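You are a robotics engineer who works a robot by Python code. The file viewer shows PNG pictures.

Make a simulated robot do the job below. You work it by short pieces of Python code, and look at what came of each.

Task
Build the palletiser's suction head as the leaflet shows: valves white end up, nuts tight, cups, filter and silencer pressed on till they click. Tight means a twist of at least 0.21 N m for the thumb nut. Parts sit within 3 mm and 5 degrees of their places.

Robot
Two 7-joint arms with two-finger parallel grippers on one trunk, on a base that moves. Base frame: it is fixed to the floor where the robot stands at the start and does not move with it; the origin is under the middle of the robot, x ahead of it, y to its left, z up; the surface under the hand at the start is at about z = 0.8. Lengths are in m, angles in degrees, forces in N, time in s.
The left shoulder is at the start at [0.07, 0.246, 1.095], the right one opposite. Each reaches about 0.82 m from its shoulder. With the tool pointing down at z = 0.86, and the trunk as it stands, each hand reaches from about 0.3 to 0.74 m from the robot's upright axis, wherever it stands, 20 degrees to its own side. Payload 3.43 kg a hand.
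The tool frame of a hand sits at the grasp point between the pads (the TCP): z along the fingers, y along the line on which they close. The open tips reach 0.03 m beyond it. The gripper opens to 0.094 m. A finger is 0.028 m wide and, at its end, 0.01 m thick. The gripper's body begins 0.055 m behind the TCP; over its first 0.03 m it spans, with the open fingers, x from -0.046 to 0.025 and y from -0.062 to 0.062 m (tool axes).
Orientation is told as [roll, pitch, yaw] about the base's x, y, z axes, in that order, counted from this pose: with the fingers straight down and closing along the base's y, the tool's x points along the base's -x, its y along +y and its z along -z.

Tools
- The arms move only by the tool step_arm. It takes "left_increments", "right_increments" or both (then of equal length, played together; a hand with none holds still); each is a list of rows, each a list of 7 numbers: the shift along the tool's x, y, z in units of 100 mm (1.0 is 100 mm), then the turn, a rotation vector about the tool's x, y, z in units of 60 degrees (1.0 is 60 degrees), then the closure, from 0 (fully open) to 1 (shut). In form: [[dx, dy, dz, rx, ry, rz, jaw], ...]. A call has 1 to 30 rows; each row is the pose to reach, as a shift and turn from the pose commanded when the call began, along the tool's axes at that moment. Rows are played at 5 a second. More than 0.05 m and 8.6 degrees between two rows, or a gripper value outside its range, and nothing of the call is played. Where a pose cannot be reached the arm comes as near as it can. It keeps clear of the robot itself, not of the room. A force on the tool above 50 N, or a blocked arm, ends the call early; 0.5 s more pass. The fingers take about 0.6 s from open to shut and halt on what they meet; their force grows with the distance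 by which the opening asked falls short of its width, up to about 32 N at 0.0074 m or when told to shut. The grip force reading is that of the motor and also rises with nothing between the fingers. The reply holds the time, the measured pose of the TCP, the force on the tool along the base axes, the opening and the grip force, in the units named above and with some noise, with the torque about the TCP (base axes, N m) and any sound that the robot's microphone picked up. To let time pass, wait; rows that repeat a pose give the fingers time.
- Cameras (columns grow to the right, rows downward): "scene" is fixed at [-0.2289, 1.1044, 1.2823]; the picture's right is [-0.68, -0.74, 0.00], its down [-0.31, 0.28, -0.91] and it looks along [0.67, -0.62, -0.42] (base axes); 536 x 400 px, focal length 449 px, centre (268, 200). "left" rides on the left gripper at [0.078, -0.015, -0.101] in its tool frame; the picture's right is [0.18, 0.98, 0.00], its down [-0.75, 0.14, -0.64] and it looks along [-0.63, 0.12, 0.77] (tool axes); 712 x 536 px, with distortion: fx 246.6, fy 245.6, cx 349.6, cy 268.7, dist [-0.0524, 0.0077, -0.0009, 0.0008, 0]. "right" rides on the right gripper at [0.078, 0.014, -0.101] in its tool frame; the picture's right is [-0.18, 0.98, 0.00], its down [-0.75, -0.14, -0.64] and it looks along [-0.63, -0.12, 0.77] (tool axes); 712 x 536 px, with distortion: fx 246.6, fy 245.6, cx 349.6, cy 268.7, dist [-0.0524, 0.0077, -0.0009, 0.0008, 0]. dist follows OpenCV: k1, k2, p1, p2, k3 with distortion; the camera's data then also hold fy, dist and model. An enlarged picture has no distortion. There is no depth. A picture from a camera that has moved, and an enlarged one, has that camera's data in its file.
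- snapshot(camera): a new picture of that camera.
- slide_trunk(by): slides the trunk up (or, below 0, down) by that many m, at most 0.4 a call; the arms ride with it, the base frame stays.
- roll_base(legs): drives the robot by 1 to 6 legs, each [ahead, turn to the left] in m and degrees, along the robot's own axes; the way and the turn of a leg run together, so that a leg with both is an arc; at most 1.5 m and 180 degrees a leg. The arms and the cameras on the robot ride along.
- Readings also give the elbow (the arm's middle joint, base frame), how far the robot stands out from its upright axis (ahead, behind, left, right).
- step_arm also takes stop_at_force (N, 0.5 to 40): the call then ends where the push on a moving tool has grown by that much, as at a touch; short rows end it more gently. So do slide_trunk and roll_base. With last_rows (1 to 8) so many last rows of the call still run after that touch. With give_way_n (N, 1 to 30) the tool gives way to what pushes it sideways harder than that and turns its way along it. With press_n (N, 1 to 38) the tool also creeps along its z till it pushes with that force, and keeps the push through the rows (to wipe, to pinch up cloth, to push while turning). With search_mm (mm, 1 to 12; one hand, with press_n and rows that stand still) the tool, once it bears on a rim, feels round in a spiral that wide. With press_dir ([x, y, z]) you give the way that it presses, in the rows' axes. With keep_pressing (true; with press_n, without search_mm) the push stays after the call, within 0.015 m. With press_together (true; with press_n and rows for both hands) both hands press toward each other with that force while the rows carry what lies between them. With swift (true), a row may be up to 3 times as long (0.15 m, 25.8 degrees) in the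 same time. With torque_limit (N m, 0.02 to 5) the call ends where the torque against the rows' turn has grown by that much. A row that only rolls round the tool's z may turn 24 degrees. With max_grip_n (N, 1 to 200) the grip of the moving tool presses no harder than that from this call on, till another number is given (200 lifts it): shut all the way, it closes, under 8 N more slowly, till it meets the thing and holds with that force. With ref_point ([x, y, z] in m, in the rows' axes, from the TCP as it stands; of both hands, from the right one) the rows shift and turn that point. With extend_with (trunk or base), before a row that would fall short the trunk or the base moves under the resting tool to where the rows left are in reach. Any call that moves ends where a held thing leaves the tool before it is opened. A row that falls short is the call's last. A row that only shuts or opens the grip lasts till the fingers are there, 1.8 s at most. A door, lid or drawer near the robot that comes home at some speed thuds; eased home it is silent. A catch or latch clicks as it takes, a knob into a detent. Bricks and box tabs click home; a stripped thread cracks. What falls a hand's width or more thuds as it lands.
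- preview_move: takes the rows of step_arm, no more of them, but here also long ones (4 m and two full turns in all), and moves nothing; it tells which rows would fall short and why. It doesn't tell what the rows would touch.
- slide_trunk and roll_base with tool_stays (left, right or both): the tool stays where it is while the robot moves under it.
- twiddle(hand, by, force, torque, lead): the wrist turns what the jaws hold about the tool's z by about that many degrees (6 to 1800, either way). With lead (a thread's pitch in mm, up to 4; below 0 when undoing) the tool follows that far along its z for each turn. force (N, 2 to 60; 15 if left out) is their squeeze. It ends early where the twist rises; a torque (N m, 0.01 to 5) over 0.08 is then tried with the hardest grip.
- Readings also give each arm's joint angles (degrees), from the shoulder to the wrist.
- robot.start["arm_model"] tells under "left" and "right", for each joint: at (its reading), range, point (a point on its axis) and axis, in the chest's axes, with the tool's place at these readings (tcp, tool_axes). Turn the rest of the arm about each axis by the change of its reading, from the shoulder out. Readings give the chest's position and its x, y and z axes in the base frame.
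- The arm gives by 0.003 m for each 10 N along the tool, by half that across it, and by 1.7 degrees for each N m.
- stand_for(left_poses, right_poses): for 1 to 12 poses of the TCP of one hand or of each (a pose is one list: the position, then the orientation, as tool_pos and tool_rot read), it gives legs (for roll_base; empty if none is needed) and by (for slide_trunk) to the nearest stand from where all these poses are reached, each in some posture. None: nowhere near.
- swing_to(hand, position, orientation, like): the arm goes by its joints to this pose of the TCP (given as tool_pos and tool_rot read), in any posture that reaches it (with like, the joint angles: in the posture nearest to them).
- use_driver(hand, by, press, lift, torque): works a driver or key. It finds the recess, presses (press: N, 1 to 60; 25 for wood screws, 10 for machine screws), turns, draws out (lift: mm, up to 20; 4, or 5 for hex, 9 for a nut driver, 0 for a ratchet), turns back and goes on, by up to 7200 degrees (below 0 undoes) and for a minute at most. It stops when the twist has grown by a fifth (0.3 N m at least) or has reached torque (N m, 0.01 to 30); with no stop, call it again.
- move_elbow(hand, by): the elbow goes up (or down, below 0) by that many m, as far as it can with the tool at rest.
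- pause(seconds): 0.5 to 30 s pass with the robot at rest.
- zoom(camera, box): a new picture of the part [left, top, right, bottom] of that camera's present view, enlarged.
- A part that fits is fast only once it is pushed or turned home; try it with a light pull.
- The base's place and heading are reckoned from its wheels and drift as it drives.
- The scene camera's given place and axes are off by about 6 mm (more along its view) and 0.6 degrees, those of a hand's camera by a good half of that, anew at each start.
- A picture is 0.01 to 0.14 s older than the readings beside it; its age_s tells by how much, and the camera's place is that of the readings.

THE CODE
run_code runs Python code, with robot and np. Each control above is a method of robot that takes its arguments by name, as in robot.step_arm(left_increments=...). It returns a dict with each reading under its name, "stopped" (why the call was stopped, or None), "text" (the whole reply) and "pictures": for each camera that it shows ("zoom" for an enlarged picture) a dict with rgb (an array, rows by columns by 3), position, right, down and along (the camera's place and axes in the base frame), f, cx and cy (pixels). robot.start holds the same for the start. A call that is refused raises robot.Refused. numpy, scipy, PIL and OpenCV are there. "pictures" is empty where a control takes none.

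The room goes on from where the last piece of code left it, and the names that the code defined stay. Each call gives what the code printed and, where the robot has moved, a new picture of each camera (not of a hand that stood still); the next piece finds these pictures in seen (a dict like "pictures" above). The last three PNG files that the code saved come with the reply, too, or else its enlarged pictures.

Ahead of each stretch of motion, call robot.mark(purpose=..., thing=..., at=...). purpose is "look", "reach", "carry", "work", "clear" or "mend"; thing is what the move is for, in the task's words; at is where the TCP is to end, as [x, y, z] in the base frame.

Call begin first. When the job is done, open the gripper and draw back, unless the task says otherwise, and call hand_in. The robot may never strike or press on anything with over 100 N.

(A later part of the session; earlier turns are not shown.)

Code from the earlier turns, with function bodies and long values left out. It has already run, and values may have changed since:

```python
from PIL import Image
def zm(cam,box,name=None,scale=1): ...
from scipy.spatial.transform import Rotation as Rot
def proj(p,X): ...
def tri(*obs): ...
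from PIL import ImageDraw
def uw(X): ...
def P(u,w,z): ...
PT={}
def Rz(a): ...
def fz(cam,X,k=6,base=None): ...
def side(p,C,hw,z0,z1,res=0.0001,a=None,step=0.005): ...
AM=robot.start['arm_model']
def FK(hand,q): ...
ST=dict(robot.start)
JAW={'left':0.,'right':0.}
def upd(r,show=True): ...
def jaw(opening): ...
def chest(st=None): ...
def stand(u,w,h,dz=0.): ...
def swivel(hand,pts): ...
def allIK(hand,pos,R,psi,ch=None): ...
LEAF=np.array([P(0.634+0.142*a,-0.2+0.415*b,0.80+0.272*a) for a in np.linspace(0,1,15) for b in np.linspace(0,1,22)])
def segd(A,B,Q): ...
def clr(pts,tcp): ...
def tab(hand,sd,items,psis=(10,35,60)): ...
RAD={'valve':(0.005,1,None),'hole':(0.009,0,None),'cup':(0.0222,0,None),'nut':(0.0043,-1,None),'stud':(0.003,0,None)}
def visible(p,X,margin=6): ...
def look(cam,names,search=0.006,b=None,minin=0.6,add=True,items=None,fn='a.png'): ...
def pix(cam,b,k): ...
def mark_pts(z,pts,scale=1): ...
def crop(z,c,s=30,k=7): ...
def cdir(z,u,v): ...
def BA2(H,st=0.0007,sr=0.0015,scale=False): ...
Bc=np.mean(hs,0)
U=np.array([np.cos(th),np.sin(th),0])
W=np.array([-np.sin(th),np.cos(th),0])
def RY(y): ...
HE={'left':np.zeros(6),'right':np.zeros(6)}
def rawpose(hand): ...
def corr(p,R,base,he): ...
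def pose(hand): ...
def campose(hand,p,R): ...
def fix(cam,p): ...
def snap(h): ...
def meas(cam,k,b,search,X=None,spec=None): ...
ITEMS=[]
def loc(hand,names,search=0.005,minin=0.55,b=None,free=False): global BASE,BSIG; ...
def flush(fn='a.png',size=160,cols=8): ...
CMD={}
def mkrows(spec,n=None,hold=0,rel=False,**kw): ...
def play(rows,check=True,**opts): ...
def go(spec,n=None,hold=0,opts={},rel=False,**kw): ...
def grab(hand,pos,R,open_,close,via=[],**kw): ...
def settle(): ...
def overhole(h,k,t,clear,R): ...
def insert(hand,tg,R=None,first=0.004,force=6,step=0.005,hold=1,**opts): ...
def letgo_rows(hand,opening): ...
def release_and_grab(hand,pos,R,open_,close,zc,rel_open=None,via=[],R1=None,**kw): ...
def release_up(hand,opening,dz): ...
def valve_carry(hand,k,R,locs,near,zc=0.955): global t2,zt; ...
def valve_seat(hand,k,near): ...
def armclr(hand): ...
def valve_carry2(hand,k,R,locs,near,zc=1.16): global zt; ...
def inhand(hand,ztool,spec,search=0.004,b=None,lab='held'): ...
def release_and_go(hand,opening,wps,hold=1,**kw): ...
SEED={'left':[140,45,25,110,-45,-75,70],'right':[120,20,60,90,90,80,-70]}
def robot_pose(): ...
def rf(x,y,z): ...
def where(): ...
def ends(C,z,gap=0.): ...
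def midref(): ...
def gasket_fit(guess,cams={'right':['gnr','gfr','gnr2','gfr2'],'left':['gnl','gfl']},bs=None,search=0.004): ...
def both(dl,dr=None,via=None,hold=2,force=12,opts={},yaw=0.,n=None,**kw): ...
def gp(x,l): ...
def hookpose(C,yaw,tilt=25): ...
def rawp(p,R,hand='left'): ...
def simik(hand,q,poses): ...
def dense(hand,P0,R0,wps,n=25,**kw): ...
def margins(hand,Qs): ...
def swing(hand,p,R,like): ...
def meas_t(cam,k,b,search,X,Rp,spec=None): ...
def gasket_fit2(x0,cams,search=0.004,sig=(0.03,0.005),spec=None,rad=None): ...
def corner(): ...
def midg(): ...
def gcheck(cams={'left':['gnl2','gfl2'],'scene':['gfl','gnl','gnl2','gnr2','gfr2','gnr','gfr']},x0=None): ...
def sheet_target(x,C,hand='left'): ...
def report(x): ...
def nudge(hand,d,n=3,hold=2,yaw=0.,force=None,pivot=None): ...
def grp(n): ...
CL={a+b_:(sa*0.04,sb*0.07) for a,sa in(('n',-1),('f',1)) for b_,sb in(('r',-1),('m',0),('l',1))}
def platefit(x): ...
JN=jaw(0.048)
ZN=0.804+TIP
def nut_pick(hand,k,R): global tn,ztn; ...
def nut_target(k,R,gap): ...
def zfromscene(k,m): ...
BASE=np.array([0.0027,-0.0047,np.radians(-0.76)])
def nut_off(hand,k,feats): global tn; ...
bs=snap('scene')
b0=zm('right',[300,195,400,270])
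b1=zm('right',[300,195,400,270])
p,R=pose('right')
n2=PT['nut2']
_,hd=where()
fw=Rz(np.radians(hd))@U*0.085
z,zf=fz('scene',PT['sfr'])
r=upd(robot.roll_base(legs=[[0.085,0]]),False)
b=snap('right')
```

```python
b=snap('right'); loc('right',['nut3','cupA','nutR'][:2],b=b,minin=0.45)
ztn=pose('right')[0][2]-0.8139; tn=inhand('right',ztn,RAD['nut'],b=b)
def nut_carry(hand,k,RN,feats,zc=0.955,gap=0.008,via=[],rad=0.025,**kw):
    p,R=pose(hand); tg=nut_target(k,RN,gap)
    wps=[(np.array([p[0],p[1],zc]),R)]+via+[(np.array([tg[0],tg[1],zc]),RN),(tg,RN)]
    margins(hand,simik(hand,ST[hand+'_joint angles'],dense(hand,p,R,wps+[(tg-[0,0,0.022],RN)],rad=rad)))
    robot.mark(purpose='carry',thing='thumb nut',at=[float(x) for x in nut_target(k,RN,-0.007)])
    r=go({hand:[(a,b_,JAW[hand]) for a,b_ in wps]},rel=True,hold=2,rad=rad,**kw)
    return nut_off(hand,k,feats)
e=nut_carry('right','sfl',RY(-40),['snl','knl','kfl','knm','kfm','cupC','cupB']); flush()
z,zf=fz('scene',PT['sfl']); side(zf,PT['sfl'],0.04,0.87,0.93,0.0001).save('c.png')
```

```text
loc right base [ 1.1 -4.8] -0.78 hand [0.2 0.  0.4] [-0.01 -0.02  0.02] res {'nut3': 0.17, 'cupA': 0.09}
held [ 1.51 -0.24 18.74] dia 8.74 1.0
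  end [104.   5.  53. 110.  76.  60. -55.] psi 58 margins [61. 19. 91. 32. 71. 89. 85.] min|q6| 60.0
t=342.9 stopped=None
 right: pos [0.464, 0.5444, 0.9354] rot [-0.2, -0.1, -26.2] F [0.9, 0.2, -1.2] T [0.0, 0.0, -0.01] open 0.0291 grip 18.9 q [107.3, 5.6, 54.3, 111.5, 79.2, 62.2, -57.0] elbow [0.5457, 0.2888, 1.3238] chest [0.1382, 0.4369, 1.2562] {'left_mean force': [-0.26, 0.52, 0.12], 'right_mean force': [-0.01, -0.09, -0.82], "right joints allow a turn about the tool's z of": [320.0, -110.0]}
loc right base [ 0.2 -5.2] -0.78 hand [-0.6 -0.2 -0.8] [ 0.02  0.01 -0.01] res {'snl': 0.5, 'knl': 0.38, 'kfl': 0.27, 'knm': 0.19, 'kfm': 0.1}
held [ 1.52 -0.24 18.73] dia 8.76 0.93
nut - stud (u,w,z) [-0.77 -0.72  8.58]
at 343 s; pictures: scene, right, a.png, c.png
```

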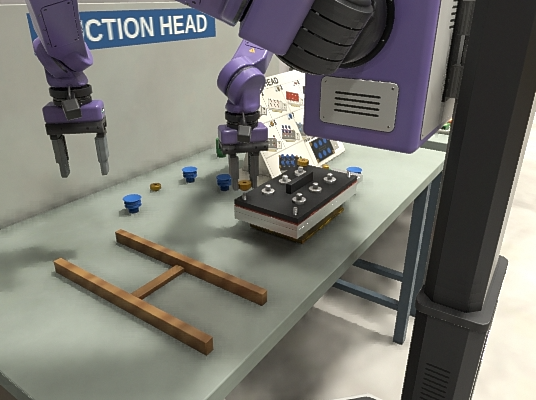

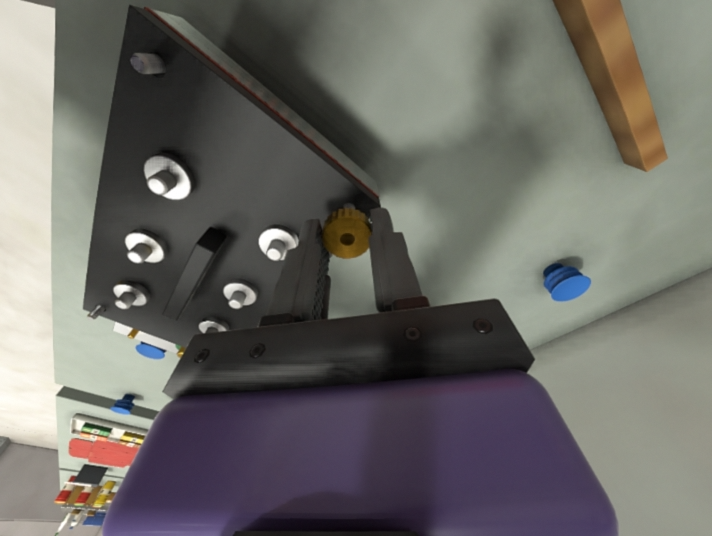

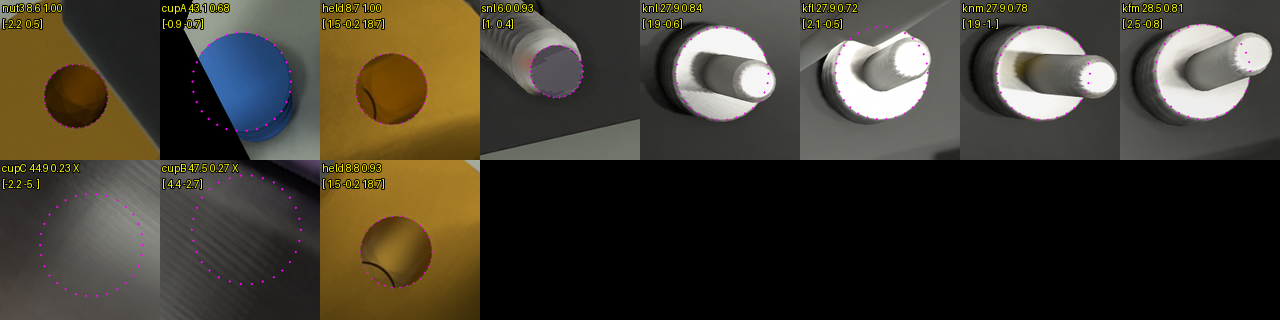

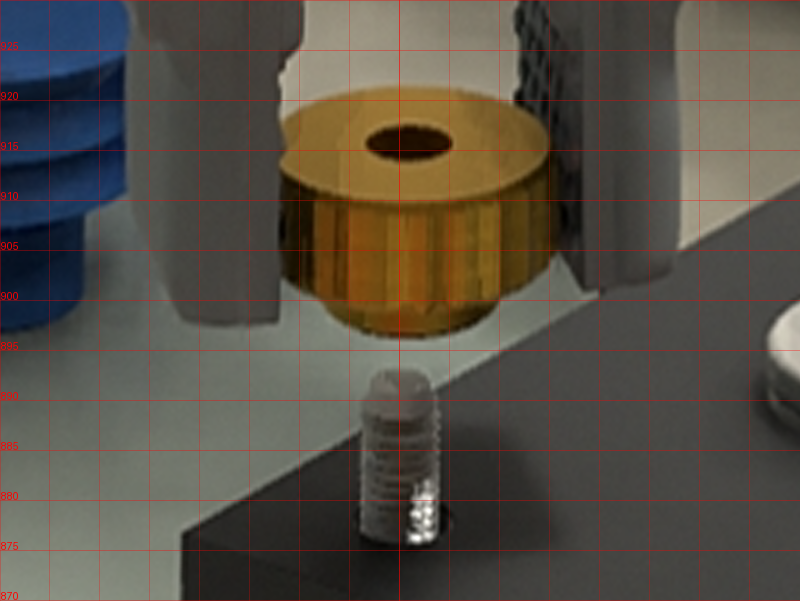

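```python
for k,l in CL.items(): PT['k'+k]=np.array([Bc[0]+0.0005,Bc[1]-0.0008,0.8833])+l[0]*U+l[1]*W
def nut_set(hand,k,feats,gain=0.8):
    e=nut_off(hand,k,feats); assert np.linalg.norm(e[:2])<0.0045
    if np.linalg.norm(e[:2])>0.0015:
        nudge(hand,-e*[gain,gain,1]+[0,0,0.003]); e=nut_off(hand,k,feats)
    p,R=pose(hand); insert(hand,p-e*[gain,gain,1]+[0,0,-0.0115],first=min(0.004,e[2]*0.6),step=0.003,force=5)
    e=nut_off(hand,k,feats); flush(); return e
e=nut_set('right','sfl',['snl','knl','kfl','knm','kfm'])
z,zf=fz('scene',PT['sfl']); side(zf,PT['sfl'],0.04,0.87,0.93,0.0001).save('c.png')
```

```text
loc right base [ 0.1 -5.3] -0.77 hand [-0.1 -0.1 -0.4] [0.02 0.   0.  ] res {'snl': 0.19, 'knl': 0.13, 'kfl': 0.17, 'knm': 0.1, 'kfm': 0.21}
held [ 1.51 -0.25 18.73] dia 8.76 0.93
nut - stud (u,w,z) [-0.31 -0.8   8.93]
t=345.1 stopped=stopped in row 9 (right hand): the force on the tool changed by as much as was asked; the commanded pose now lies on the row's line, as far along as the tool got
 right: pos [0.4648, 0.5449, 0.9198] rot [-0.1, -0.1, -26.2] F [0.0, 0.1, 1.0] T [0.11, -0.01, 0.0] open 0.0291 grip 18.5 q [105.3, 4.5, 53.0, 110.0, 77.6, 60.8, -55.8] elbow [0.5438, 0.2911, 1.3128] chest [0.1383, 0.437, 1.2561] {"right joints allow a turn about the tool's z of": [330.0, -110.0], 'stopped in row 9 (right hand)': "the force on the tool changed by as much as was asked; the commanded pose now lies on the row's line, as far along as the tool got"}
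 off [ 0.7 -0.2  4.8]
loc right base [-0.4 -4.9] -0.74 hand [-0.3  0.2 -1.4] [ 0.04 -0.   -0.  ] res {'snl': 0.14, 'knl': 0.15, 'knm': 0.12, 'kfm': 0.13}
held [ 1.58 -0.25 18.73] dia 8.72 1.0
nut - stud (u,w,z) [ 0.03  0.4  -7.67]
at 345 s; pictures: scene, right, a.png, c.png
```

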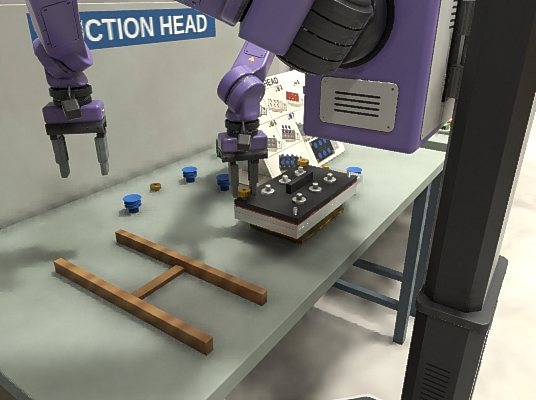

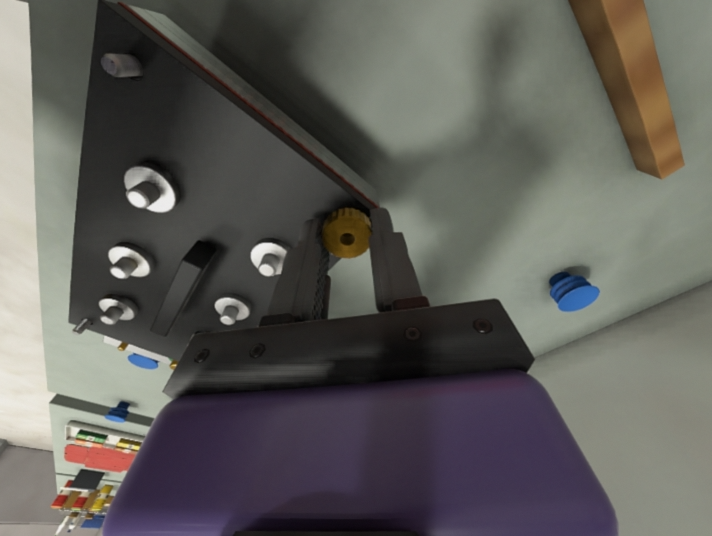

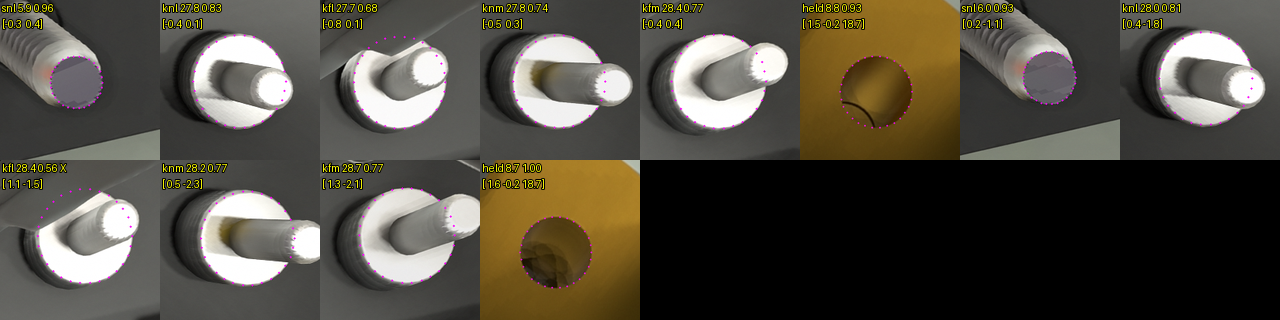

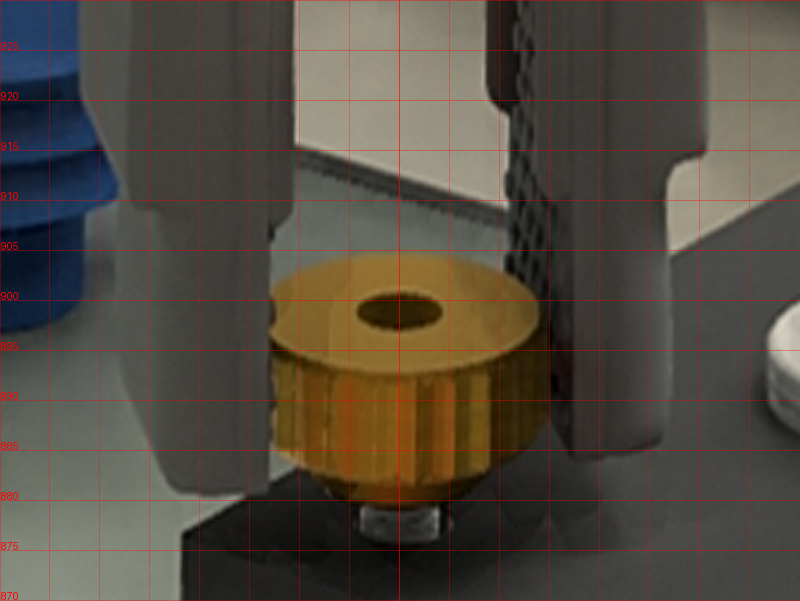

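```python
print(pose('right')[0], ST.get('right_opening') if hasattr(ST,'get') else None)
robot.mark(purpose='work',thing='thumb nut on far-left stud',at=[float(x) for x in (rawpose('right')[0]+np.array([0,0,-0.005]))])
r=robot.twiddle(hand='right',by=1800,force=30,torque=0.3,lead=1.25)
upd(r,False)
print(r['stopped']); print(r['text'][:1500])
```

```text
[0.466  0.5397 0.9184] 0.0291
None
clock: 404.2
left_tool_pos: [0.5924, 0.8234, 0.9991]
left_tool_rot: [0.0, -0.2, -31.5]
left_ft_force: [-0.3, 0.5, 0.2]
left_mean force: [-0.01, -0.28, 0.07]
left_ft_torque: [-0.03, 0.04, 0.0]
left_opening: 0.0601
left_gripper_force: 0.0
left_joint angles: [121.4, 36.0, 34.9, 93.0, -43.7, -66.4, 7.4]
left_elbow: [0.3106, 0.8993, 1.3599]
right_tool_pos: [0.4619, 0.5476, 0.9149]
right_tool_rot: [-0.4, 0.7, 22.0]
right_ft_force: [0.1, -0.8, -0.4]
right_mean force: [-0.5, 0.57, -0.12]
right_ft_torque: [0.01, 0.0, -0.04]
right_opening: 0.044
right_gripper_force: 0.0
right_joint angles: [22.4, 7.3, 123.2, 109.4, -39.3, 153.3, 173.6]
right_elbow: [0.3955, 0.2431, 0.9931]
trunk travel left (down, up): [-0.835, 0.005]
robot x, y, heading: [0.1382, 0.4337, 15.3]
stands out: [0.599, 0.272, 0.482, 0.329]
chest position: [0.1385, 0.437, 1.2562]
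chest axes: [[0.9647, 0.2633, -0.0002], [-0.2633, 0.9647, 0.0], [0.0002, 0.0, 1.0]]
fingers rolled: 1210.0
strokes: 7
at 404 s; pictures: scene, right
```

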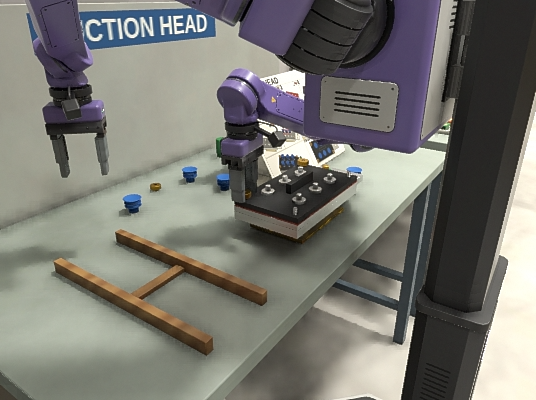

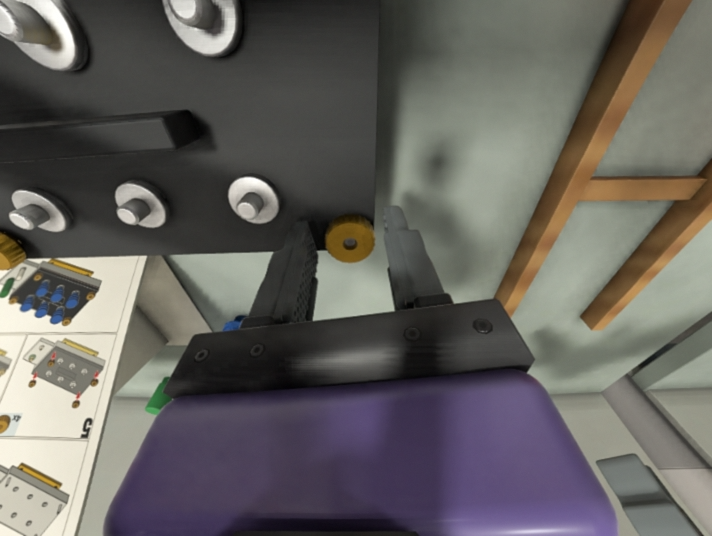

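```python
r=robot.twiddle(hand='right',by=1800,force=30,torque=0.3,lead=1.25)
upd(r,False)
print(r['stopped']); print(r['text'][-900:])
CMD.clear(); JAW['right']=jaw(r['right_opening']); HE['right'][:]=0
z,zf=fz('scene',PT['sfl']); side(zf,PT['sfl'],0.04,0.87,0.93,0.0001).save('c.png')
```

```text
the twist at the wrist rose to the torque asked for
 force: [-0.1, 0.22, 0.0]
left_ft_torque: [0.02, 0.02, 0.0]
left_opening: 0.0601
left_gripper_force: 0.0
left_joint angles: [121.4, 36.0, 34.9, 93.0, -43.7, -66.4, 7.4]
left_elbow: [0.3106, 0.8993, 1.3599]
right_tool_pos: [0.4617, 0.549, 0.9136]
right_tool_rot: [0.3, -0.7, -167.0]
right_ft_force: [0.4, -0.2, -0.1]
right_mean force: [-0.02, -0.03, -0.07]
right_ft_torque: [-0.03, -0.02, 0.01]
right_opening: 0.0448
right_gripper_force: 0.1
right_joint angles: [56.0, 18.8, 94.5, 109.0, 20.0, 115.1, 52.0]
right_elbow: [0.5169, 0.2171, 1.0975]
trunk travel left (down, up): [-0.835, 0.005]
robot x, y, heading: [0.1382, 0.4337, 15.3]
stands out: [0.599, 0.272, 0.482, 0.366]
chest position: [0.1383, 0.4371, 1.2562]
chest axes: [[0.9647, 0.2634, -0.0001], [-0.2634, 0.9647, -0.0001], [0.0001, 0.0002, 1.0]]
fingers rolled: 229.0
strokes: 4
stopped: the twist at the wrist rose to the torque asked for
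at 434 s; pictures: scene, right, c.png
```

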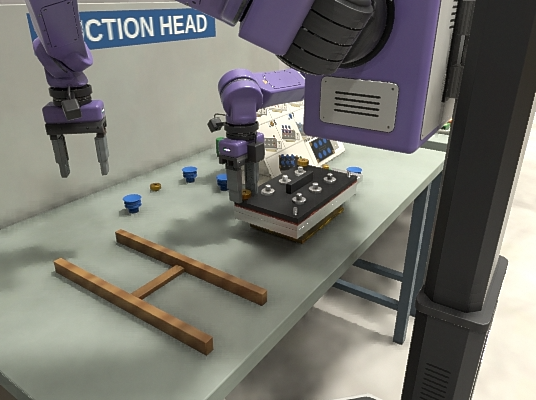

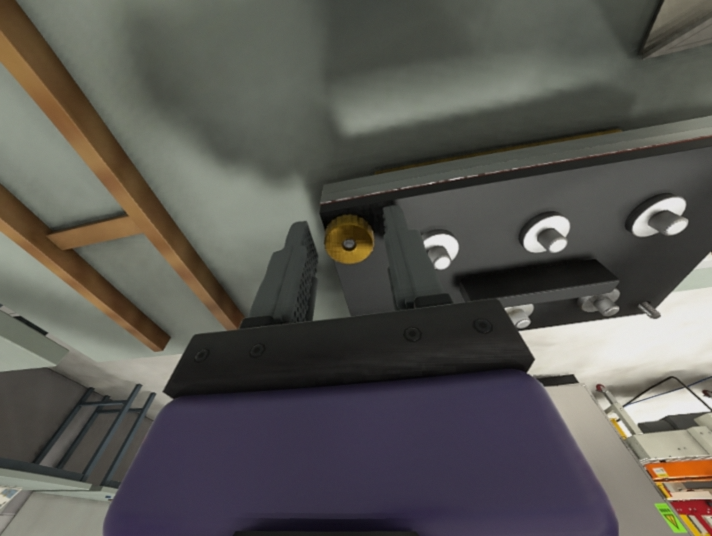

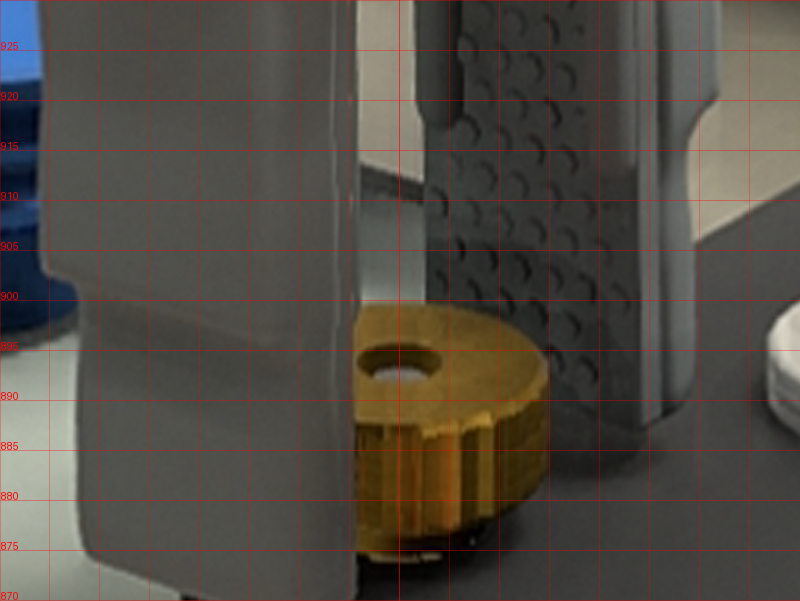

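```python
import inspect
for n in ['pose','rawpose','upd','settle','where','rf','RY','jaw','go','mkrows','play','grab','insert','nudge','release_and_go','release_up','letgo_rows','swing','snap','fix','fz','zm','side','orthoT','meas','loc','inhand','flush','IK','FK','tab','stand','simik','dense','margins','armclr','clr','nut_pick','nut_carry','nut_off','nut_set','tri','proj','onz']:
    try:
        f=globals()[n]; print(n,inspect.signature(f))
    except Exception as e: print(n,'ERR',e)
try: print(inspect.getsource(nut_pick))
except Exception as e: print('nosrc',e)
print(where())
print({k:np.round(uw(v),4).tolist()+[round(float(v[2]),4)] for k,v in PT.items()})
print(RAD)
```

```text
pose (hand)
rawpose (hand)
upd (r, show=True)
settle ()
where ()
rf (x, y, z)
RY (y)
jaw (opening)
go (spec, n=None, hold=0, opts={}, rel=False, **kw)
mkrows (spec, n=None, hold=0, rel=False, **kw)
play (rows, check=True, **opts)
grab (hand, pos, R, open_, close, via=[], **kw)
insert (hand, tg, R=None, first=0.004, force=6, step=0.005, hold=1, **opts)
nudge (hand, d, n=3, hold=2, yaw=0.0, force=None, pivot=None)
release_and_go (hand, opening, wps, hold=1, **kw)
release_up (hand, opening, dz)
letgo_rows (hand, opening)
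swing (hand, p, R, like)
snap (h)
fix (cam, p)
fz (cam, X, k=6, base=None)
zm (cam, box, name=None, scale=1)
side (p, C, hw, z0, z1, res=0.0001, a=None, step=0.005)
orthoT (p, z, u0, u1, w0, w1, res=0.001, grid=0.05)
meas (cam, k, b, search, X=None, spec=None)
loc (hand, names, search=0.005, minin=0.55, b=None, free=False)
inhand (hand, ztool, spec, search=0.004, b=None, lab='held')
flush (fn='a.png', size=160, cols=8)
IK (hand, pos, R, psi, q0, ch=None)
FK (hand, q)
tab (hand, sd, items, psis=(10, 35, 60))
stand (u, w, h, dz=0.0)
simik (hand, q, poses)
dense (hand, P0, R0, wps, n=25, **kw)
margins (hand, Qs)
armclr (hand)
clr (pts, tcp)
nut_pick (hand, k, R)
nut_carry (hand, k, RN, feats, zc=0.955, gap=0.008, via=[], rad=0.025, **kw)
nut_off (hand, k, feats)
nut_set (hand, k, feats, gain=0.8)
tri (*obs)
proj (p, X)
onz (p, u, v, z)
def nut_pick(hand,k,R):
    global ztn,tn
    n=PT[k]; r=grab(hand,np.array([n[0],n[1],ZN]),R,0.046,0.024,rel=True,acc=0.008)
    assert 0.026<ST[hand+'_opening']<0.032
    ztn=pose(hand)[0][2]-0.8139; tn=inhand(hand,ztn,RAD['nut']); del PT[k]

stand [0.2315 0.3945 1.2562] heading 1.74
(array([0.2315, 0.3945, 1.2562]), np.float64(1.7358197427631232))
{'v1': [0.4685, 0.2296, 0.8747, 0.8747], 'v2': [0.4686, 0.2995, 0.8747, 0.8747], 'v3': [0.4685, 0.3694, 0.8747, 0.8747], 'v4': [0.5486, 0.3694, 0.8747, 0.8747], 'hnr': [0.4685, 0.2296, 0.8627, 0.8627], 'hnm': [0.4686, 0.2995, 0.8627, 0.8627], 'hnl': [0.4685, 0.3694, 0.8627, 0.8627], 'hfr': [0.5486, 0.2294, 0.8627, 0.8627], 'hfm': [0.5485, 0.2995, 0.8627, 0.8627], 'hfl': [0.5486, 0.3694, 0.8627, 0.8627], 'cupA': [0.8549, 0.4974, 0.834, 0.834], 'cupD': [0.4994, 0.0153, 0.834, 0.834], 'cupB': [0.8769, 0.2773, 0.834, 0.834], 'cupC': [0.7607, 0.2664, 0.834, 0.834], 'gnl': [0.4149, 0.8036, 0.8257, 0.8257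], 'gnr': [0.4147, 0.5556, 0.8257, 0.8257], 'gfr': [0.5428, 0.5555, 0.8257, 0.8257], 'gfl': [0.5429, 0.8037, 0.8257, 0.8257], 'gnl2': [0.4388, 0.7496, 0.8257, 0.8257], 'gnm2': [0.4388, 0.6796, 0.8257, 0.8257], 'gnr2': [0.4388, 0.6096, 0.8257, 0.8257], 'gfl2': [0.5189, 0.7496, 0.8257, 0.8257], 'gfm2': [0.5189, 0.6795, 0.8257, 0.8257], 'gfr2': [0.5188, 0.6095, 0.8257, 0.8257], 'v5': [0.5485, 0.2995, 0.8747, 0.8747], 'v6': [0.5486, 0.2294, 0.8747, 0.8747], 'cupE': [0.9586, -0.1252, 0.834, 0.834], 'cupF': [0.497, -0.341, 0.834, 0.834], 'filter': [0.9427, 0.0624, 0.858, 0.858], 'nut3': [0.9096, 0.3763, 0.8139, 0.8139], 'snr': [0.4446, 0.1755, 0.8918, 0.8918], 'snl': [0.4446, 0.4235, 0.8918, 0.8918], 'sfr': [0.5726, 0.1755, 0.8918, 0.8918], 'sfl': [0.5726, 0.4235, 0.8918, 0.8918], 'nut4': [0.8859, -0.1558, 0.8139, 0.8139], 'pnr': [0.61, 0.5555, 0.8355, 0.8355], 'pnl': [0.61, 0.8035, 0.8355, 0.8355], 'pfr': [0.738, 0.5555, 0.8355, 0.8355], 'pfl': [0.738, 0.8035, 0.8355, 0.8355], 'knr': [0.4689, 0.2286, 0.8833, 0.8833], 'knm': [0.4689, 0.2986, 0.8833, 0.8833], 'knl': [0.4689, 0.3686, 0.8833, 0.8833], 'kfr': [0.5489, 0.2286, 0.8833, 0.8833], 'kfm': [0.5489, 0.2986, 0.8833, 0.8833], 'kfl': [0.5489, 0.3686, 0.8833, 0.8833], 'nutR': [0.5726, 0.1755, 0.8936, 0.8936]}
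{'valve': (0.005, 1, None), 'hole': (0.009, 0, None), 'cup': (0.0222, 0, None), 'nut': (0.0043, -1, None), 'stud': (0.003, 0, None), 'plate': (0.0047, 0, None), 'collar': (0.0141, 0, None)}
at 434 s; pictures: none, as the robot has not moved
```

```python
print(AM['right']['range']); print(AM['left']['range']); print(SEED)
armclr('right'); armclr('left')
C3=(0.287,0.145,35,0.161); D3=(0.13,0.05,30,0.161)
tab('right',C3,[('nut3',(0.9096,0.3763,0.8336),20),('nut3',(0.9096,0.3763,0.8336),0),('snl',(0.4446,0.4235,0.915),20),('nut4',(0.886,-0.156,0.8336),-15)])
tab('left',(0.2315,0.3945,1.74,0.161),[('cupA',(0.855,0.497,0.8416),0),('cupA',(0.855,0.497,0.8416),-20)])
```

```text
[[-66.0, 170.0], [-23.0, 147.0], [-147.0, 147.0], [2.0, 144.0], [-164.0, 164.0], [-164.0, 164.0], [-172.0, 172.0]]
[[-66.0, 170.0], [-23.0, 147.0], [-147.0, 147.0], [2.0, 144.0], [-164.0, 164.0], [-164.0, 164.0], [-172.0, 172.0]]
{'left': [140, 45, 25, 110, -45, -75, 70], 'right': [120, 20, 60, 90, 90, 80, -70]}
right psi 115 elbow [0.551 0.097 1.1  ] leaflet clearance of axis 0.206
left psi 48 elbow [0.505 0.811 1.363] leaflet clearance of axis 0.45
-- right (0.287, 0.145, 35, 0.161)
nut3    yaw20 psi  16 err  0.1 [  81.   -4.   14.   24.  144.   67. -172.] elbow [0.7  0.17 1.18] leaf 0.058
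nut3    yaw20 psi  35 err  0.0 [  79.   -0.   33.   24.  122.   70. -169.] elbow [0.7  0.16 1.17] leaf 0.052
nut3    yaw20 psi  60 err  0.0 [  75.    4.   57.   24.   95.   74. -167.] elbow [0.71 0.15 1.16] leaf 0.044
nut3    yaw0 psi  10 err  0.0 [  81.   -6.    9.   24.  151.   67. -153.] elbow [0.7  0.17 1.18] leaf 0.059
nut3    yaw0 psi  35 err  0.0 [  79.   -0.   33.   24.  122.   70. -149.] elbow [0.7  0.16 1.17] leaf 0.052
nut3    yaw0 psi  60 err  0.0 [  75.    4.   57.   24.   95.   74. -147.] elbow [0.71 0.15 1.16] leaf 0.044
snl     yaw20 psi  45 err  0.0 [110. -23.  54.  95.  97.  54. -76.] elbow [0.61 0.24 1.33] leaf 0.296
snl     yaw20 psi  45 err  0.0 [110. -23.  54.  95.  97.  54. -76.] elbow [0.61 0.24 1.33] leaf 0.296
snl     yaw20 psi  60 err  0.0 [100. -17.  59.  95.  81.  66. -77.] elbow [0.64 0.23 1.29] leaf 0.251
nut4    yaw-15 psi  47 err  0.1 [ -13.   98.  143.   90.   89.   48. -149.] elbow [ 0.67 -0.24  1.27] leaf 0.052
nut4    yaw-15 psi  52 err  0.0 [   6.   96.  128.   90.   84.   51. -149.] elbow [ 0.67 -0.24  1.26] leaf 0.048
nut4    yaw-15 psi  60 err  0.0 [  79.   95.   60.   90.   75.   58. -151.] elbow [ 0.65 -0.26  1.24] leaf 0.04
-- left (0.2315, 0.3945, 1.74, 0.161)
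cupA    yaw0 psi  10 err  0.0 [ 83. -14.   8.  26.   7. -67.  35.] elbow [0.57 0.58 1.19] leaf 0.295
cupA    yaw0 psi  35 err  0.0 [ 80.  -8.  32.  26. -19. -70.  42.] elbow [0.57 0.6  1.18] leaf 0.295
cupA    yaw0 psi  60 err  0.0 [ 76.  -4.  55.  26. -44. -75.  47.] elbow [0.57 0.61 1.17] leaf 0.296
cupA    yaw-20 psi  10 err  0.0 [ 83. -14.   8.  26.   7. -67.  15.] elbow [0.57 0.58 1.19] leaf 0.295
cupA    yaw-20 psi  35 err  0.0 [ 80.  -8.  32.  26. -19. -70.  22.] elbow [0.57 0.6  1.18] leaf 0.295
cupA    yaw-20 psi  60 err  0.0 [ 76.  -4.  55.  26. -44. -75.  27.] elbow [0.57 0.61 1.17] leaf 0.295
at 434 s; pictures: none, as the robot has not moved
```

```python
print(np.array([uw(x) for x in LEAF]).min(0),np.array([uw(x) for x in LEAF]).max(0),len(LEAF))
for h in('left','right'):
    t,R,pts=FK(h,ST[h+'_joint angles']); print(h,pts.round(3),t.round(3),np.linalg.norm(pts[3]-pts[1]),np.linalg.norm(pts[5]-pts[3]),np.linalg.norm(t-pts[5]))
z=zm('scene',[190,40,350,200],'a.png')
zf=fix('scene',z)
c,Q=chest(); t,R,pts=FK('right',ST['right_joint angles']); pts=pts@Q.T+c
im=Image.fromarray(z['rgb']); d=ImageDraw.Draw(im)
pp=[corr(p,np.eye(3),BASE,np.zeros(6))[0] for p in pts]
for i in (3,5):
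    uv=proj(zf,pp[i]); dist=(pp[i]-zf['position'])@zf['along']
    for rr in (0.04,0.06): r_=zf['f']*rr/dist; d.ellipse([uv[0]-r_,uv[1]-r_,uv[0]+r_,uv[1]+r_],outline=(255,255,0))
for s in (0.33,0.66):
    X=pp[3]*s+pp[5]*(1-s); uv=proj(zf,X); dist=(X-zf['position'])@zf['along']
    for rr in (0.04,0.06): r_=zf['f']*rr/dist; d.ellipse([uv[0]-r_,uv[1]-r_,uv[0]+r_,uv[1]+r_],outline=(0,255,0))
im.resize((im.width*2,im.height*2),Image.LANCZOS).save('a.png')
z=zm('scene',[0,0,200,190],'b.png',2)
```

```text
[ 0.634  -0.1999  0.8   ] [0.776  0.2151 1.072 ] 330
left [[ 0.07   0.177  0.   ]
 [ 0.07   0.246  0.   ]
 [ 0.13   0.297  0.037]
 [ 0.291  0.403  0.107]
 [ 0.385  0.366  0.06 ]
 [ 0.539  0.254 -0.064]
 [ 0.539  0.254 -0.119]] [ 0.54   0.253 -0.254] 0.2911147406605771 0.3357652103085539 0.19000033534137228
right [[ 0.07  -0.177  0.   ]
 [ 0.07  -0.246  0.   ]
 [ 0.138 -0.274 -0.046]
 [ 0.306 -0.312 -0.157]
 [ 0.335 -0.205 -0.166]
 [ 0.344  0.022 -0.151]
 [ 0.343  0.022 -0.206]] [ 0.341  0.021 -0.341] 0.29109000996455053 0.3357173870171734 0.19000024260675527
at 434 s; pictures: a.png, b.png
```

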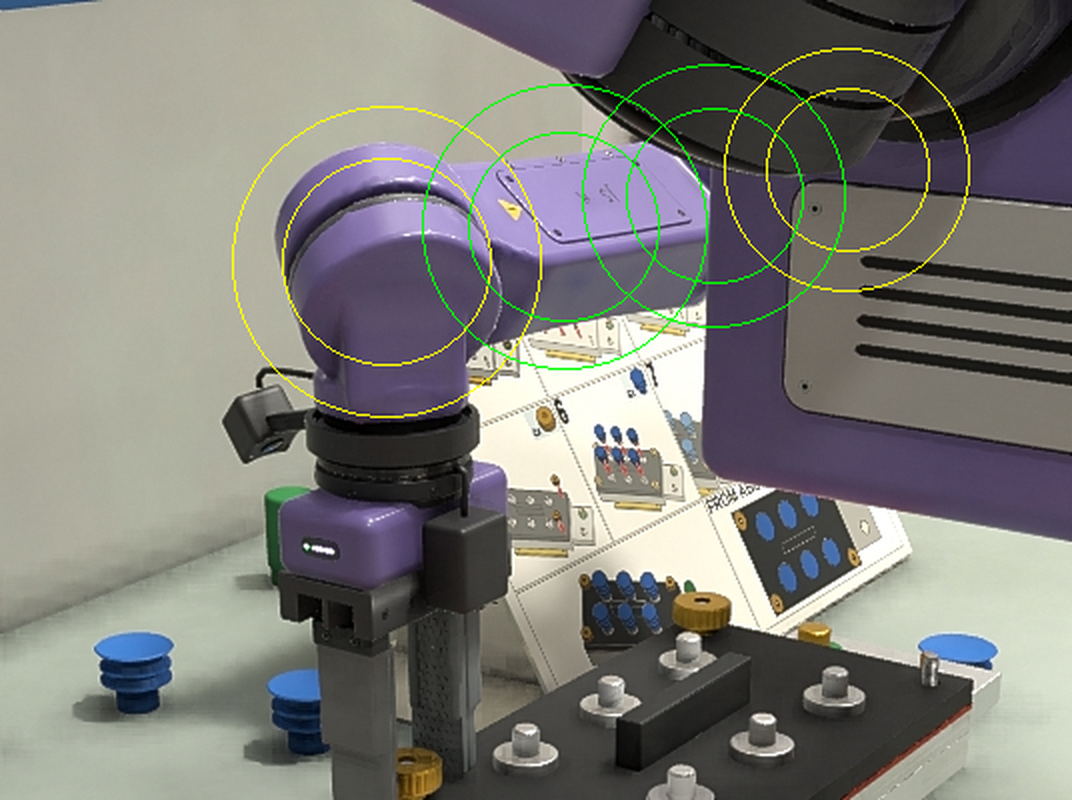

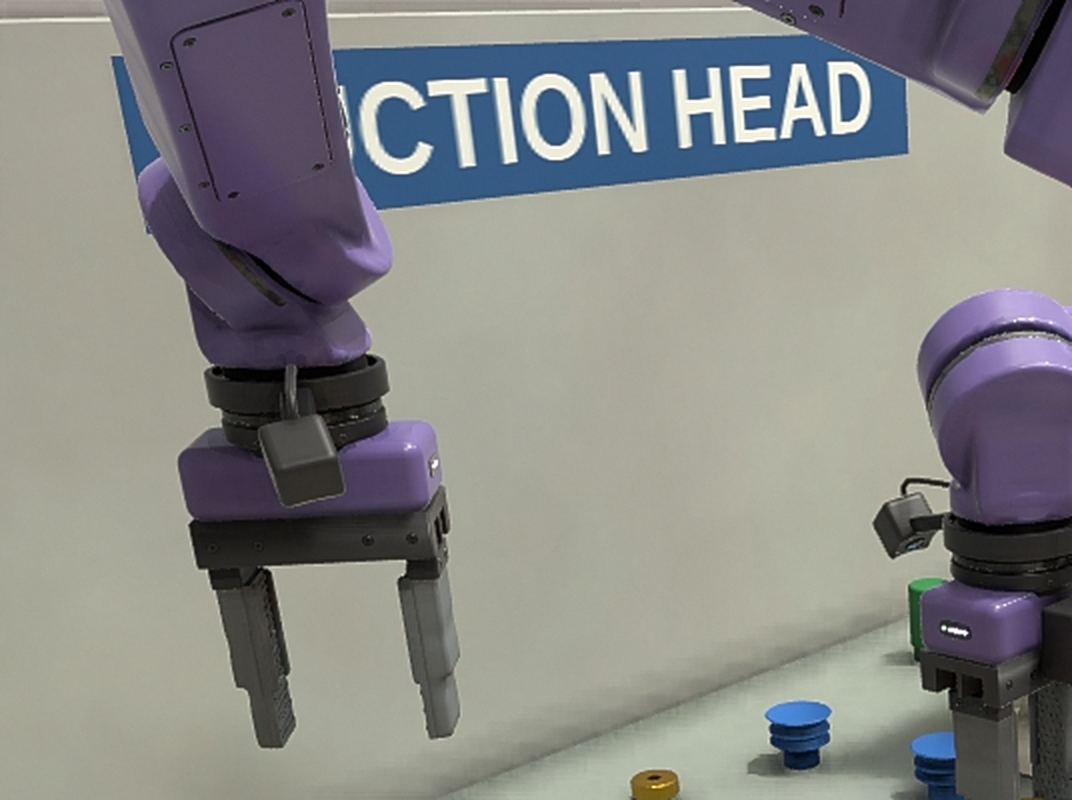

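```python
import time
# axes at zero posture
for h in ('left','right'):
    m=AM[h]; R=np.eye(3); ax=[]
    for i in range(7):
        a=np.array(m['axis'][i]); a/=np.linalg.norm(a); ax.append(R@a); R=R@Rot.from_rotvec(a*np.radians(0-m['at'][i])).as_matrix()
    t,Rr,pts=FK(h,np.zeros(7)); print(h,'axes',np.round(ax,3).tolist(),'pts',pts.round(3).tolist(),t.round(3),Rr.round(3).tolist())
```

```text
left axes [[0.0, -1.0, -0.0], [1.0, 0.0, 0.0], [-0.0, -0.0, 1.0], [-0.0, 1.0, 0.0], [0.0, -0.0, 1.0], [0.0, -0.866, 0.5], [-0.0, 0.0, 1.0]] pts [[0.07, 0.177, 0.0], [0.07, 0.246, 0.0], [0.07, 0.246, -0.087], [0.04, 0.246, -0.289], [0.07, 0.246, -0.397], [0.07, 0.246, -0.624], [0.07, 0.246, -0.679]] [ 0.07   0.246 -0.814] [[-1.0, -0.0, 0.0], [-0.0, 1.0, -0.0], [-0.0, -0.0, -1.0]]
right axes [[0.0, -1.0, -0.0], [-1.0, 0.0, -0.0], [0.0, -0.0, -1.0], [0.0, 1.0, -0.0], [0.0, -0.0, -1.0], [0.0, -0.866, -0.5], [0.0, -0.0, -1.0]] pts [[0.07, -0.177, 0.0], [0.07, -0.246, 0.0], [0.07, -0.246, -0.087], [0.04, -0.246, -0.289], [0.07, -0.246, -0.396], [0.07, -0.246, -0.624], [0.07, -0.246, -0.679]] [ 0.07  -0.247 -0.814] [[-1.0, -0.0, 0.0], [-0.0, 1.0, -0.0], [-0.0, -0.0, -1.0]]
at 434 s; pictures: none, as the robot has not moved
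```

```python
E0=np.array([-0.03,0,-0.2895]); F0=np.array([0.03,0,-0.3344]); RG=np.array(AM['left']['range']); RT0=np.diag([-1.,1,-1])
def _ry(a): c,s=np.cos(a),np.sin(a); return np.array([[c,0,s],[0,1,0],[-s,0,c]])
def _rz(a): c,s=np.cos(a),np.sin(a); return np.array([[c,-s,0],[s,c,0],[0,0,1]])
def _ra(k,a): K=np.array([[0,-k[2],k[1]],[k[2],0,-k[0]],[-k[1],k[0],0]]); return np.eye(3)+np.sin(a)*K+(1-np.cos(a))*K@K
LE,LF=np.linalg.norm(E0),np.linalg.norm(F0); A0=np.arctan2(.03,.2895)+np.arctan2(.03,.3344)
def wrap(a): return (a+180)%360-180
def aik(hand,pos,R,psi,ch,mg=3):
    c,Q=ch; sg=1 if hand=='left' else -1; Rl=Q.T@R; Wr=Q.T@(pos-c)-Rl[:,2]*0.19; S=np.array([0.07,sg*0.246,0]); v=Wr-S; D=np.linalg.norm(v)
    cb=(D*D-LE**2-LF**2)/(2*LE*LF)
    if abs(cb)>1: return []
    q4=np.arccos(cb)+A0; n=v/D; up=np.array([0,0,1.])-n*n[2]; up/=np.linalg.norm(up); out=np.cross(up,n)*sg
    a=(D*D+LE**2-LF**2)/(2*D); h=np.sqrt(max(LE**2-a*a,0)); e=np.cos(np.radians(psi))*up+np.sin(np.radians(psi))*out; E=S+a*n+h*e
    v0=E0+_ry(q4)@F0; n0=v0/np.linalg.norm(v0); e0=E0-n0*(E0@n0); e0/=np.linalg.norm(e0)
    R3=np.c_[n,e,np.cross(n,e)]@np.c_[n0,e0,np.cross(n0,e0)].T
    b=-np.arcsin(np.clip(R3[1,2],-1,1)); aa=np.arctan2(R3[0,2],R3[2,2]); cc=np.arctan2(R3[1,0],R3[1,1])
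    sh=[(aa,b,cc),(aa+np.pi,np.pi-b,cc+np.pi)]; M=(R3@_ry(q4)).T@Rl@RT0.T; c6=(M[2,2]-0.25)/0.75
    if c6<-1: return []
    res=[]; a6=np.array([0,-0.866,0.5*sg]); a6/=np.linalg.norm(a6)
    for aa,b,cc in sh:
        q123=[(-np.degrees(aa)+120)%360-120,(sg*np.degrees(b)+120)%360-120,wrap(sg*np.degrees(cc))]
        if any(q123[i]<RG[i,0]+mg or q123[i]>RG[i,1]-mg for i in range(3)): continue
        for s6 in(1,-1):
            q6=s6*np.arccos(min(c6,1)); R6=_ra(a6,q6); z6=R6[:,2]; q5=np.arctan2(M[1,2],M[0,2])-np.arctan2(z6[1],z6[0]); M7=(_rz(q5)@R6).T@M; q7=np.arctan2(M7[1,0],M7[0,0])
            q=np.array(q123+[np.degrees(q4),wrap(sg*np.degrees(q5)),np.degrees(q6),wrap(sg*np.degrees(q7))])
            if (q>=RG[:,0]+mg).all() and (q<=RG[:,1]-mg).all(): res.append((q,Q@S+c,Q@E+c,Q@Wr+c))
    return res
ch=chest(); p,R=rawpose('right'); print([r[0].round(0) for r in aik('right',p,R,115,ch)],ST['right_joint angles'])
p,R=rawpose('left'); print([r[0].round(0) for r in aik('left',p,R,48,ch)],ST['left_joint angles'])
def aclr(sol,tcp): q,S,E,Wr=sol; return min(segd(E,Wr,LEAF),segd(S,E,LEAF)-0.015)
def best(hand,sd,uwz,yaw,psis=range(-20,121,10),show=False):
    ch=stand(*sd); p=P(*uwz); o=[]
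    for ps in psis:
        s=aik(hand,p,RY(yaw),ps,ch)
        if s and s[0][0][3]>=18: o.append((round(aclr(s[0],p),3),ps,s))
    if show:
        for c_,ps,s in o: print('  psi',ps,'clr',c_,[x[0].round(0).tolist() for x in s],'elbow',uw(s[0][2]).round(2))
    return (max(o,key=lambda x:x[0])[:2]+([o[0][1],o[-1][1]],)) if o else None
TG={'nut3':(0.9096,0.3763,0.8336),'nut4':(0.886,-0.156,0.8336),'cupA':(0.855,0.497,0.8416),'cupB':(0.877,0.277,0.8416),'cupC':(0.761,0.266,0.8416),'cupD':(0.499,0.015,0.8416),'cupE':(0.9586,-0.125,0.8416),'cupF':(0.497,-0.341,0.8416),'filter':(0.943,0.062,0.855),'sil':(0.73,-0.26,0.845),
 'snl':(0.4446,0.4235,0.915),'snr':(0.4446,0.1755,0.915),'knr':(0.469,0.229,0.93),'knm':(0.469,0.299,0.93),'knl':(0.469,0.369,0.93),'kfr':(0.549,0.229,0.93),'kfm':(0.549,0.299,0.93),'kfl':(0.549,0.369,0.93),'gn':(0.543,0.1115,0.91),'wn':(0.472,0.1115,0.90)}
def survey(sd):
    print('== stand',sd)
    ch=stand(*sd)
    for k,t in TG.items():
        x=ch[1].T@(P(*t)-ch[0]); o={h:best(h,sd,t,0) for h in('left','right')}
        if any(o.values()): print(f'  {k:6s} rf({x[0]:.2f},{x[1]:.2f})',' L',o['left'],' R',o['right'])
for sd in [(0.295,0.043,30,0.161),(0.287,0.145,35,0.161),(0.38,0.39,0,0.161),(0.30,0.39,0,0.161),(0.15,0.39,0,0.161)]: survey(sd)
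```

```text
[array([ 56.,  19.,  94., 109.,  20., 115.,  52.]), array([  56.,   19.,   94.,  109.,  -84., -115.,  -52.])] [56.0, 18.8, 94.5, 109.0, 20.0, 115.1, 52.0]
[array([121.,  36.,  35.,  93., 100.,  66., 151.]), array([121.,  36.,  35.,  93., -44., -66.,   7.])] [121.4, 36.0, 34.9, 93.0, -43.7, -66.4, 7.4]
== stand (0.295, 0.043, 30, 0.161)
  nut4   rf(0.41,-0.47)  L None  R (np.float64(0.084), 0, [-20, 80])
  cupB   rf(0.62,-0.09)  L None  R (np.float64(0.04), 20, [-10, 120])
  cupC   rf(0.52,-0.04)  L (np.float64(0.051), 30, [30, 120])  R (np.float64(0.035), 10, [10, 120])
  cupD   rf(0.16,-0.13)  L (np.float64(0.227), 90, [90, 120])  R (np.float64(0.227), 30, [30, 120])
  cupE   rf(0.49,-0.48)  L None  R (np.float64(0.126), 0, [-20, 100])
  cupF   rf(-0.02,-0.43)  L None  R (np.float64(0.269), -20, [-20, 20])
  filter rf(0.57,-0.31)  L None  R (np.float64(0.119), 20, [-20, 120])
  sil    rf(0.23,-0.48)  L None  R (np.float64(0.065), -10, [-20, 100])
  snl    rf(0.32,0.25)  L (np.float64(0.373), -20, [-20, 100])  R None
  snr    rf(0.20,0.04)  L (np.float64(0.309), 30, [30, 120])  R (np.float64(0.296), 40, [40, 120])
  knr    rf(0.24,0.07)  L (np.float64(0.295), 10, [10, 120])  R (np.float64(0.285), 40, [40, 120])
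  knm    rf(0.28,0.13)  L (np.float64(0.306), 0, [0, 120])  R (np.float64(0.269), 50, [50, 120])
  knl    rf(0.31,0.20)  L (np.float64(0.332), -10, [-10, 120])  R (np.float64(0.186), 80, [80, 120])
  kfr    rf(0.31,0.03)  L (np.float64(0.224), 10, [10, 120])  R (np.float64(0.224), 30, [30, 120])
  kfm    rf(0.35,0.09)  L (np.float64(0.239), 0, [0, 120])  R (np.float64(0.229), 40, [40, 120])
  kfl    rf(0.38,0.16)  L (np.float64(0.271), 0, [0, 120])  R (np.float64(0.214), 60, [60, 120])
  gn     rf(0.25,-0.06)  L (np.float64(0.22), 40, [40, 120])  R (np.float64(0.22), 20, [20, 120])
  wn     rf(0.19,-0.03)  L (np.float64(0.278), 50, [50, 120])  R (np.float64(0.267), 40, [40, 120])
== stand (0.287, 0.145, 35, 0.161)
  nut3   rf(0.64,-0.17)  L None  R (np.float64(0.064), -20, [-20, 120])
  nut4   rf(0.32,-0.59)  L None  R (np.float64(0.084), -20, [-20, 120])
  cupB   rf(0.56,-0.23)  L None  R (np.float64(0.074), 30, [-20, 120])
  cupC   rf(0.46,-0.17)  L None  R (np.float64(0.048), -10, [-10, 120])
  cupE   rf(0.40,-0.61)  L None  R (np.float64(0.127), -10, [-20, 70])
  cupF   rf(-0.11,-0.52)  L None  R (np.float64(0.269), -20, [-20, 120])
  filter rf(0.49,-0.44)  L None  R (np.float64(0.127), 10, [-20, 100])
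  sil    rf(0.13,-0.59)  L None  R (np.float64(0.065), 0, [-20, 120])
  snl    rf(0.29,0.14)  L (np.float64(0.373), 0, [0, 120])  R (np.float64(0.238), 60, [60, 120])
  snr    rf(0.15,-0.07)  L (np.float64(0.309), 60, [60, 120])  R None
  knr    rf(0.20,-0.04)  L (np.float64(0.295), 40, [40, 120])  R (np.float64(0.295), 30, [30, 120])
  knm    rf(0.24,0.02)  L (np.float64(0.306), 20, [20, 120])  R (np.float64(0.303), 30, [30, 120])
  knl    rf(0.28,0.08)  L (np.float64(0.332), 10, [10, 120])  R (np.float64(0.295), 40, [40, 120])
  kfr    rf(0.26,-0.08)  L (np.float64(0.224), 40, [40, 120])  R (np.float64(0.224), 10, [10, 120])
  kfm    rf(0.30,-0.02)  L (np.float64(0.239), 20, [20, 120])  R (np.float64(0.239), 20, [20, 120])
  kfl    rf(0.34,0.03)  L (np.float64(0.271), 10, [10, 120])  R (np.float64(0.269), 20, [20, 120])
  gn     rf(0.19,-0.17)  L (np.float64(0.22), 90, [90, 120])  R None
  wn     rf(0.13,-0.13)  L (np.float64(0.278), 90, [90, 120])  R None
== stand (0.38, 0.39, 0, 0.161)
  nut3   rf(0.53,-0.01)  L (np.float64(0.215), 40, [20, 120])  R (np.float64(0.122), 20, [20, 120])
  nut4   rf(0.51,-0.55)  L None  R (np.float64(0.058), -20, [-20, 100])
  cupA   rf(0.48,0.11)  L (np.float64(0.296), 10, [0, 120])  R (np.float64(0.147), 50, [50, 120])
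  cupB   rf(0.50,-0.11)  L (np.float64(0.124), 80, [60, 120])  R (np.float64(0.085), 0, [0, 120])
  cupC   rf(0.38,-0.12)  L (np.float64(0.051), 60, [60, 120])  R (np.float64(0.05), 0, [0, 120])
  cupE   rf(0.58,-0.52)  L None  R (np.float64(0.069), -20, [-20, 120])
  cupF   rf(0.12,-0.73)  L None  R (np.float64(0.269), -10, [-20, 120])
  filter rf(0.56,-0.33)  L None  R (np.float64(0.114), -10, [-20, 120])
  sil    rf(0.35,-0.65)  L None  R (np.float64(0.065), 30, [-20, 110])
  snl    rf(0.06,0.03)  L None  R (np.float64(0.132), 90, [90, 120])
  knm    rf(0.09,-0.09)  L (np.float64(0.286), 120, [90, 120])  R None
  knl    rf(0.09,-0.02)  L (np.float64(0.325), 120, [70, 120])  R None
  kfr    rf(0.17,-0.16)  L (np.float64(0.215), 90, [90, 120])  R None
  kfm    rf(0.17,-0.09)  L (np.float64(0.239), 60, [60, 120])  R None
  kfl    rf(0.17,-0.02)  L (np.float64(0.271), 40, [40, 120])  R (np.float64(0.255), 40, [40, 120])
== stand (0.3, 0.39, 0, 0.161)
  cupA   rf(0.56,0.11)  L (np.float64(0.296), 20, [0, 120])  R None
  cupB   rf(0.58,-0.11)  L None  R (np.float64(0.067), -10, [-10, 120])
  cupC   rf(0.46,-0.12)  L (np.float64(0.051), 60, [60, 120])  R (np.float64(0.05), 0, [0, 120])
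  cupD   rf(0.20,-0.38)  L None  R (np.float64(0.227), -20, [-20, 100])
  cupF   rf(0.20,-0.73)  L None  R (np.float64(0.269), -10, [-20, 120])
  filter rf(0.64,-0.33)  L None  R (np.float64(0.061), -10, [-20, 120])
  sil    rf(0.43,-0.65)  L None  R (np.float64(0.065), 30, [-20, 90])
  snl    rf(0.14,0.03)  L (np.float64(0.373), 40, [40, 120])  R (np.float64(0.27), 60, [60, 120])
  knr    rf(0.17,-0.16)  L (np.float64(0.281), 90, [90, 120])  R None
  knm    rf(0.17,-0.09)  L (np.float64(0.306), 60, [60, 120])  R None
  knl    rf(0.17,-0.02)  L (np.float64(0.332), 40, [40, 120])  R (np.float64(0.315), 40, [40, 120])
  kfr    rf(0.25,-0.16)  L (np.float64(0.224), 70, [70, 120])  R None
  kfm    rf(0.25,-0.09)  L (np.float64(0.239), 40, [40, 120])  R (np.float64(0.239), 10, [10, 120])
  kfl    rf(0.25,-0.02)  L (np.float64(0.271), 30, [30, 120])  R (np.float64(0.271), 20, [20, 120])
== stand (0.15, 0.39, 0, 0.161)
  cupC   rf(0.61,-0.12)  L None  R (np.float64(0.05), -10, [-10, 120])
  cupD   rf(0.35,-0.38)  L None  R (np.float64(0.227), -20, [-20, 120])
  cupF   rf(0.35,-0.73)  L None  R (np.float64(0.269), -20, [-20, 80])
  snl    rf(0.29,0.03)  L (np.float64(0.373), 20, [20, 120])  R (np.float64(0.373), 30, [30, 120])
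  snr    rf(0.29,-0.21)  L (np.float64(0.309), 110, [110, 120])  R (np.float64(0.309), -10, [-10, 110])
  knr    rf(0.32,-0.16)  L (np.float64(0.295), 60, [60, 120])  R (np.float64(0.295), 0, [0, 120])
  knm    rf(0.32,-0.09)  L (np.float64(0.306), 40, [40, 120])  R (np.float64(0.306), 10, [10, 120])
  knl    rf(0.32,-0.02)  L (np.float64(0.332), 20, [20, 120])  R (np.float64(0.332), 20, [20, 120])
  kfr    rf(0.40,-0.16)  L (np.float64(0.224), 60, [60, 120])  R (np.float64(0.224), -10, [-10, 120])
  kfm    rf(0.40,-0.09)  L (np.float64(0.239), 30, [30, 120])  R (np.float64(0.239), 0, [0, 120])
  kfl    rf(0.40,-0.02)  L (np.float64(0.271), 20, [20, 120])  R (np.float64(0.271), 10, [10, 120])
  gn     rf(0.39,-0.28)  L None  R (np.float64(0.22), -20, [-20, 110])
  wn     rf(0.32,-0.28)  L None  R (np.float64(0.278), -20, [-20, 120])
at 434 s; pictures: none, as the robot has not moved
```

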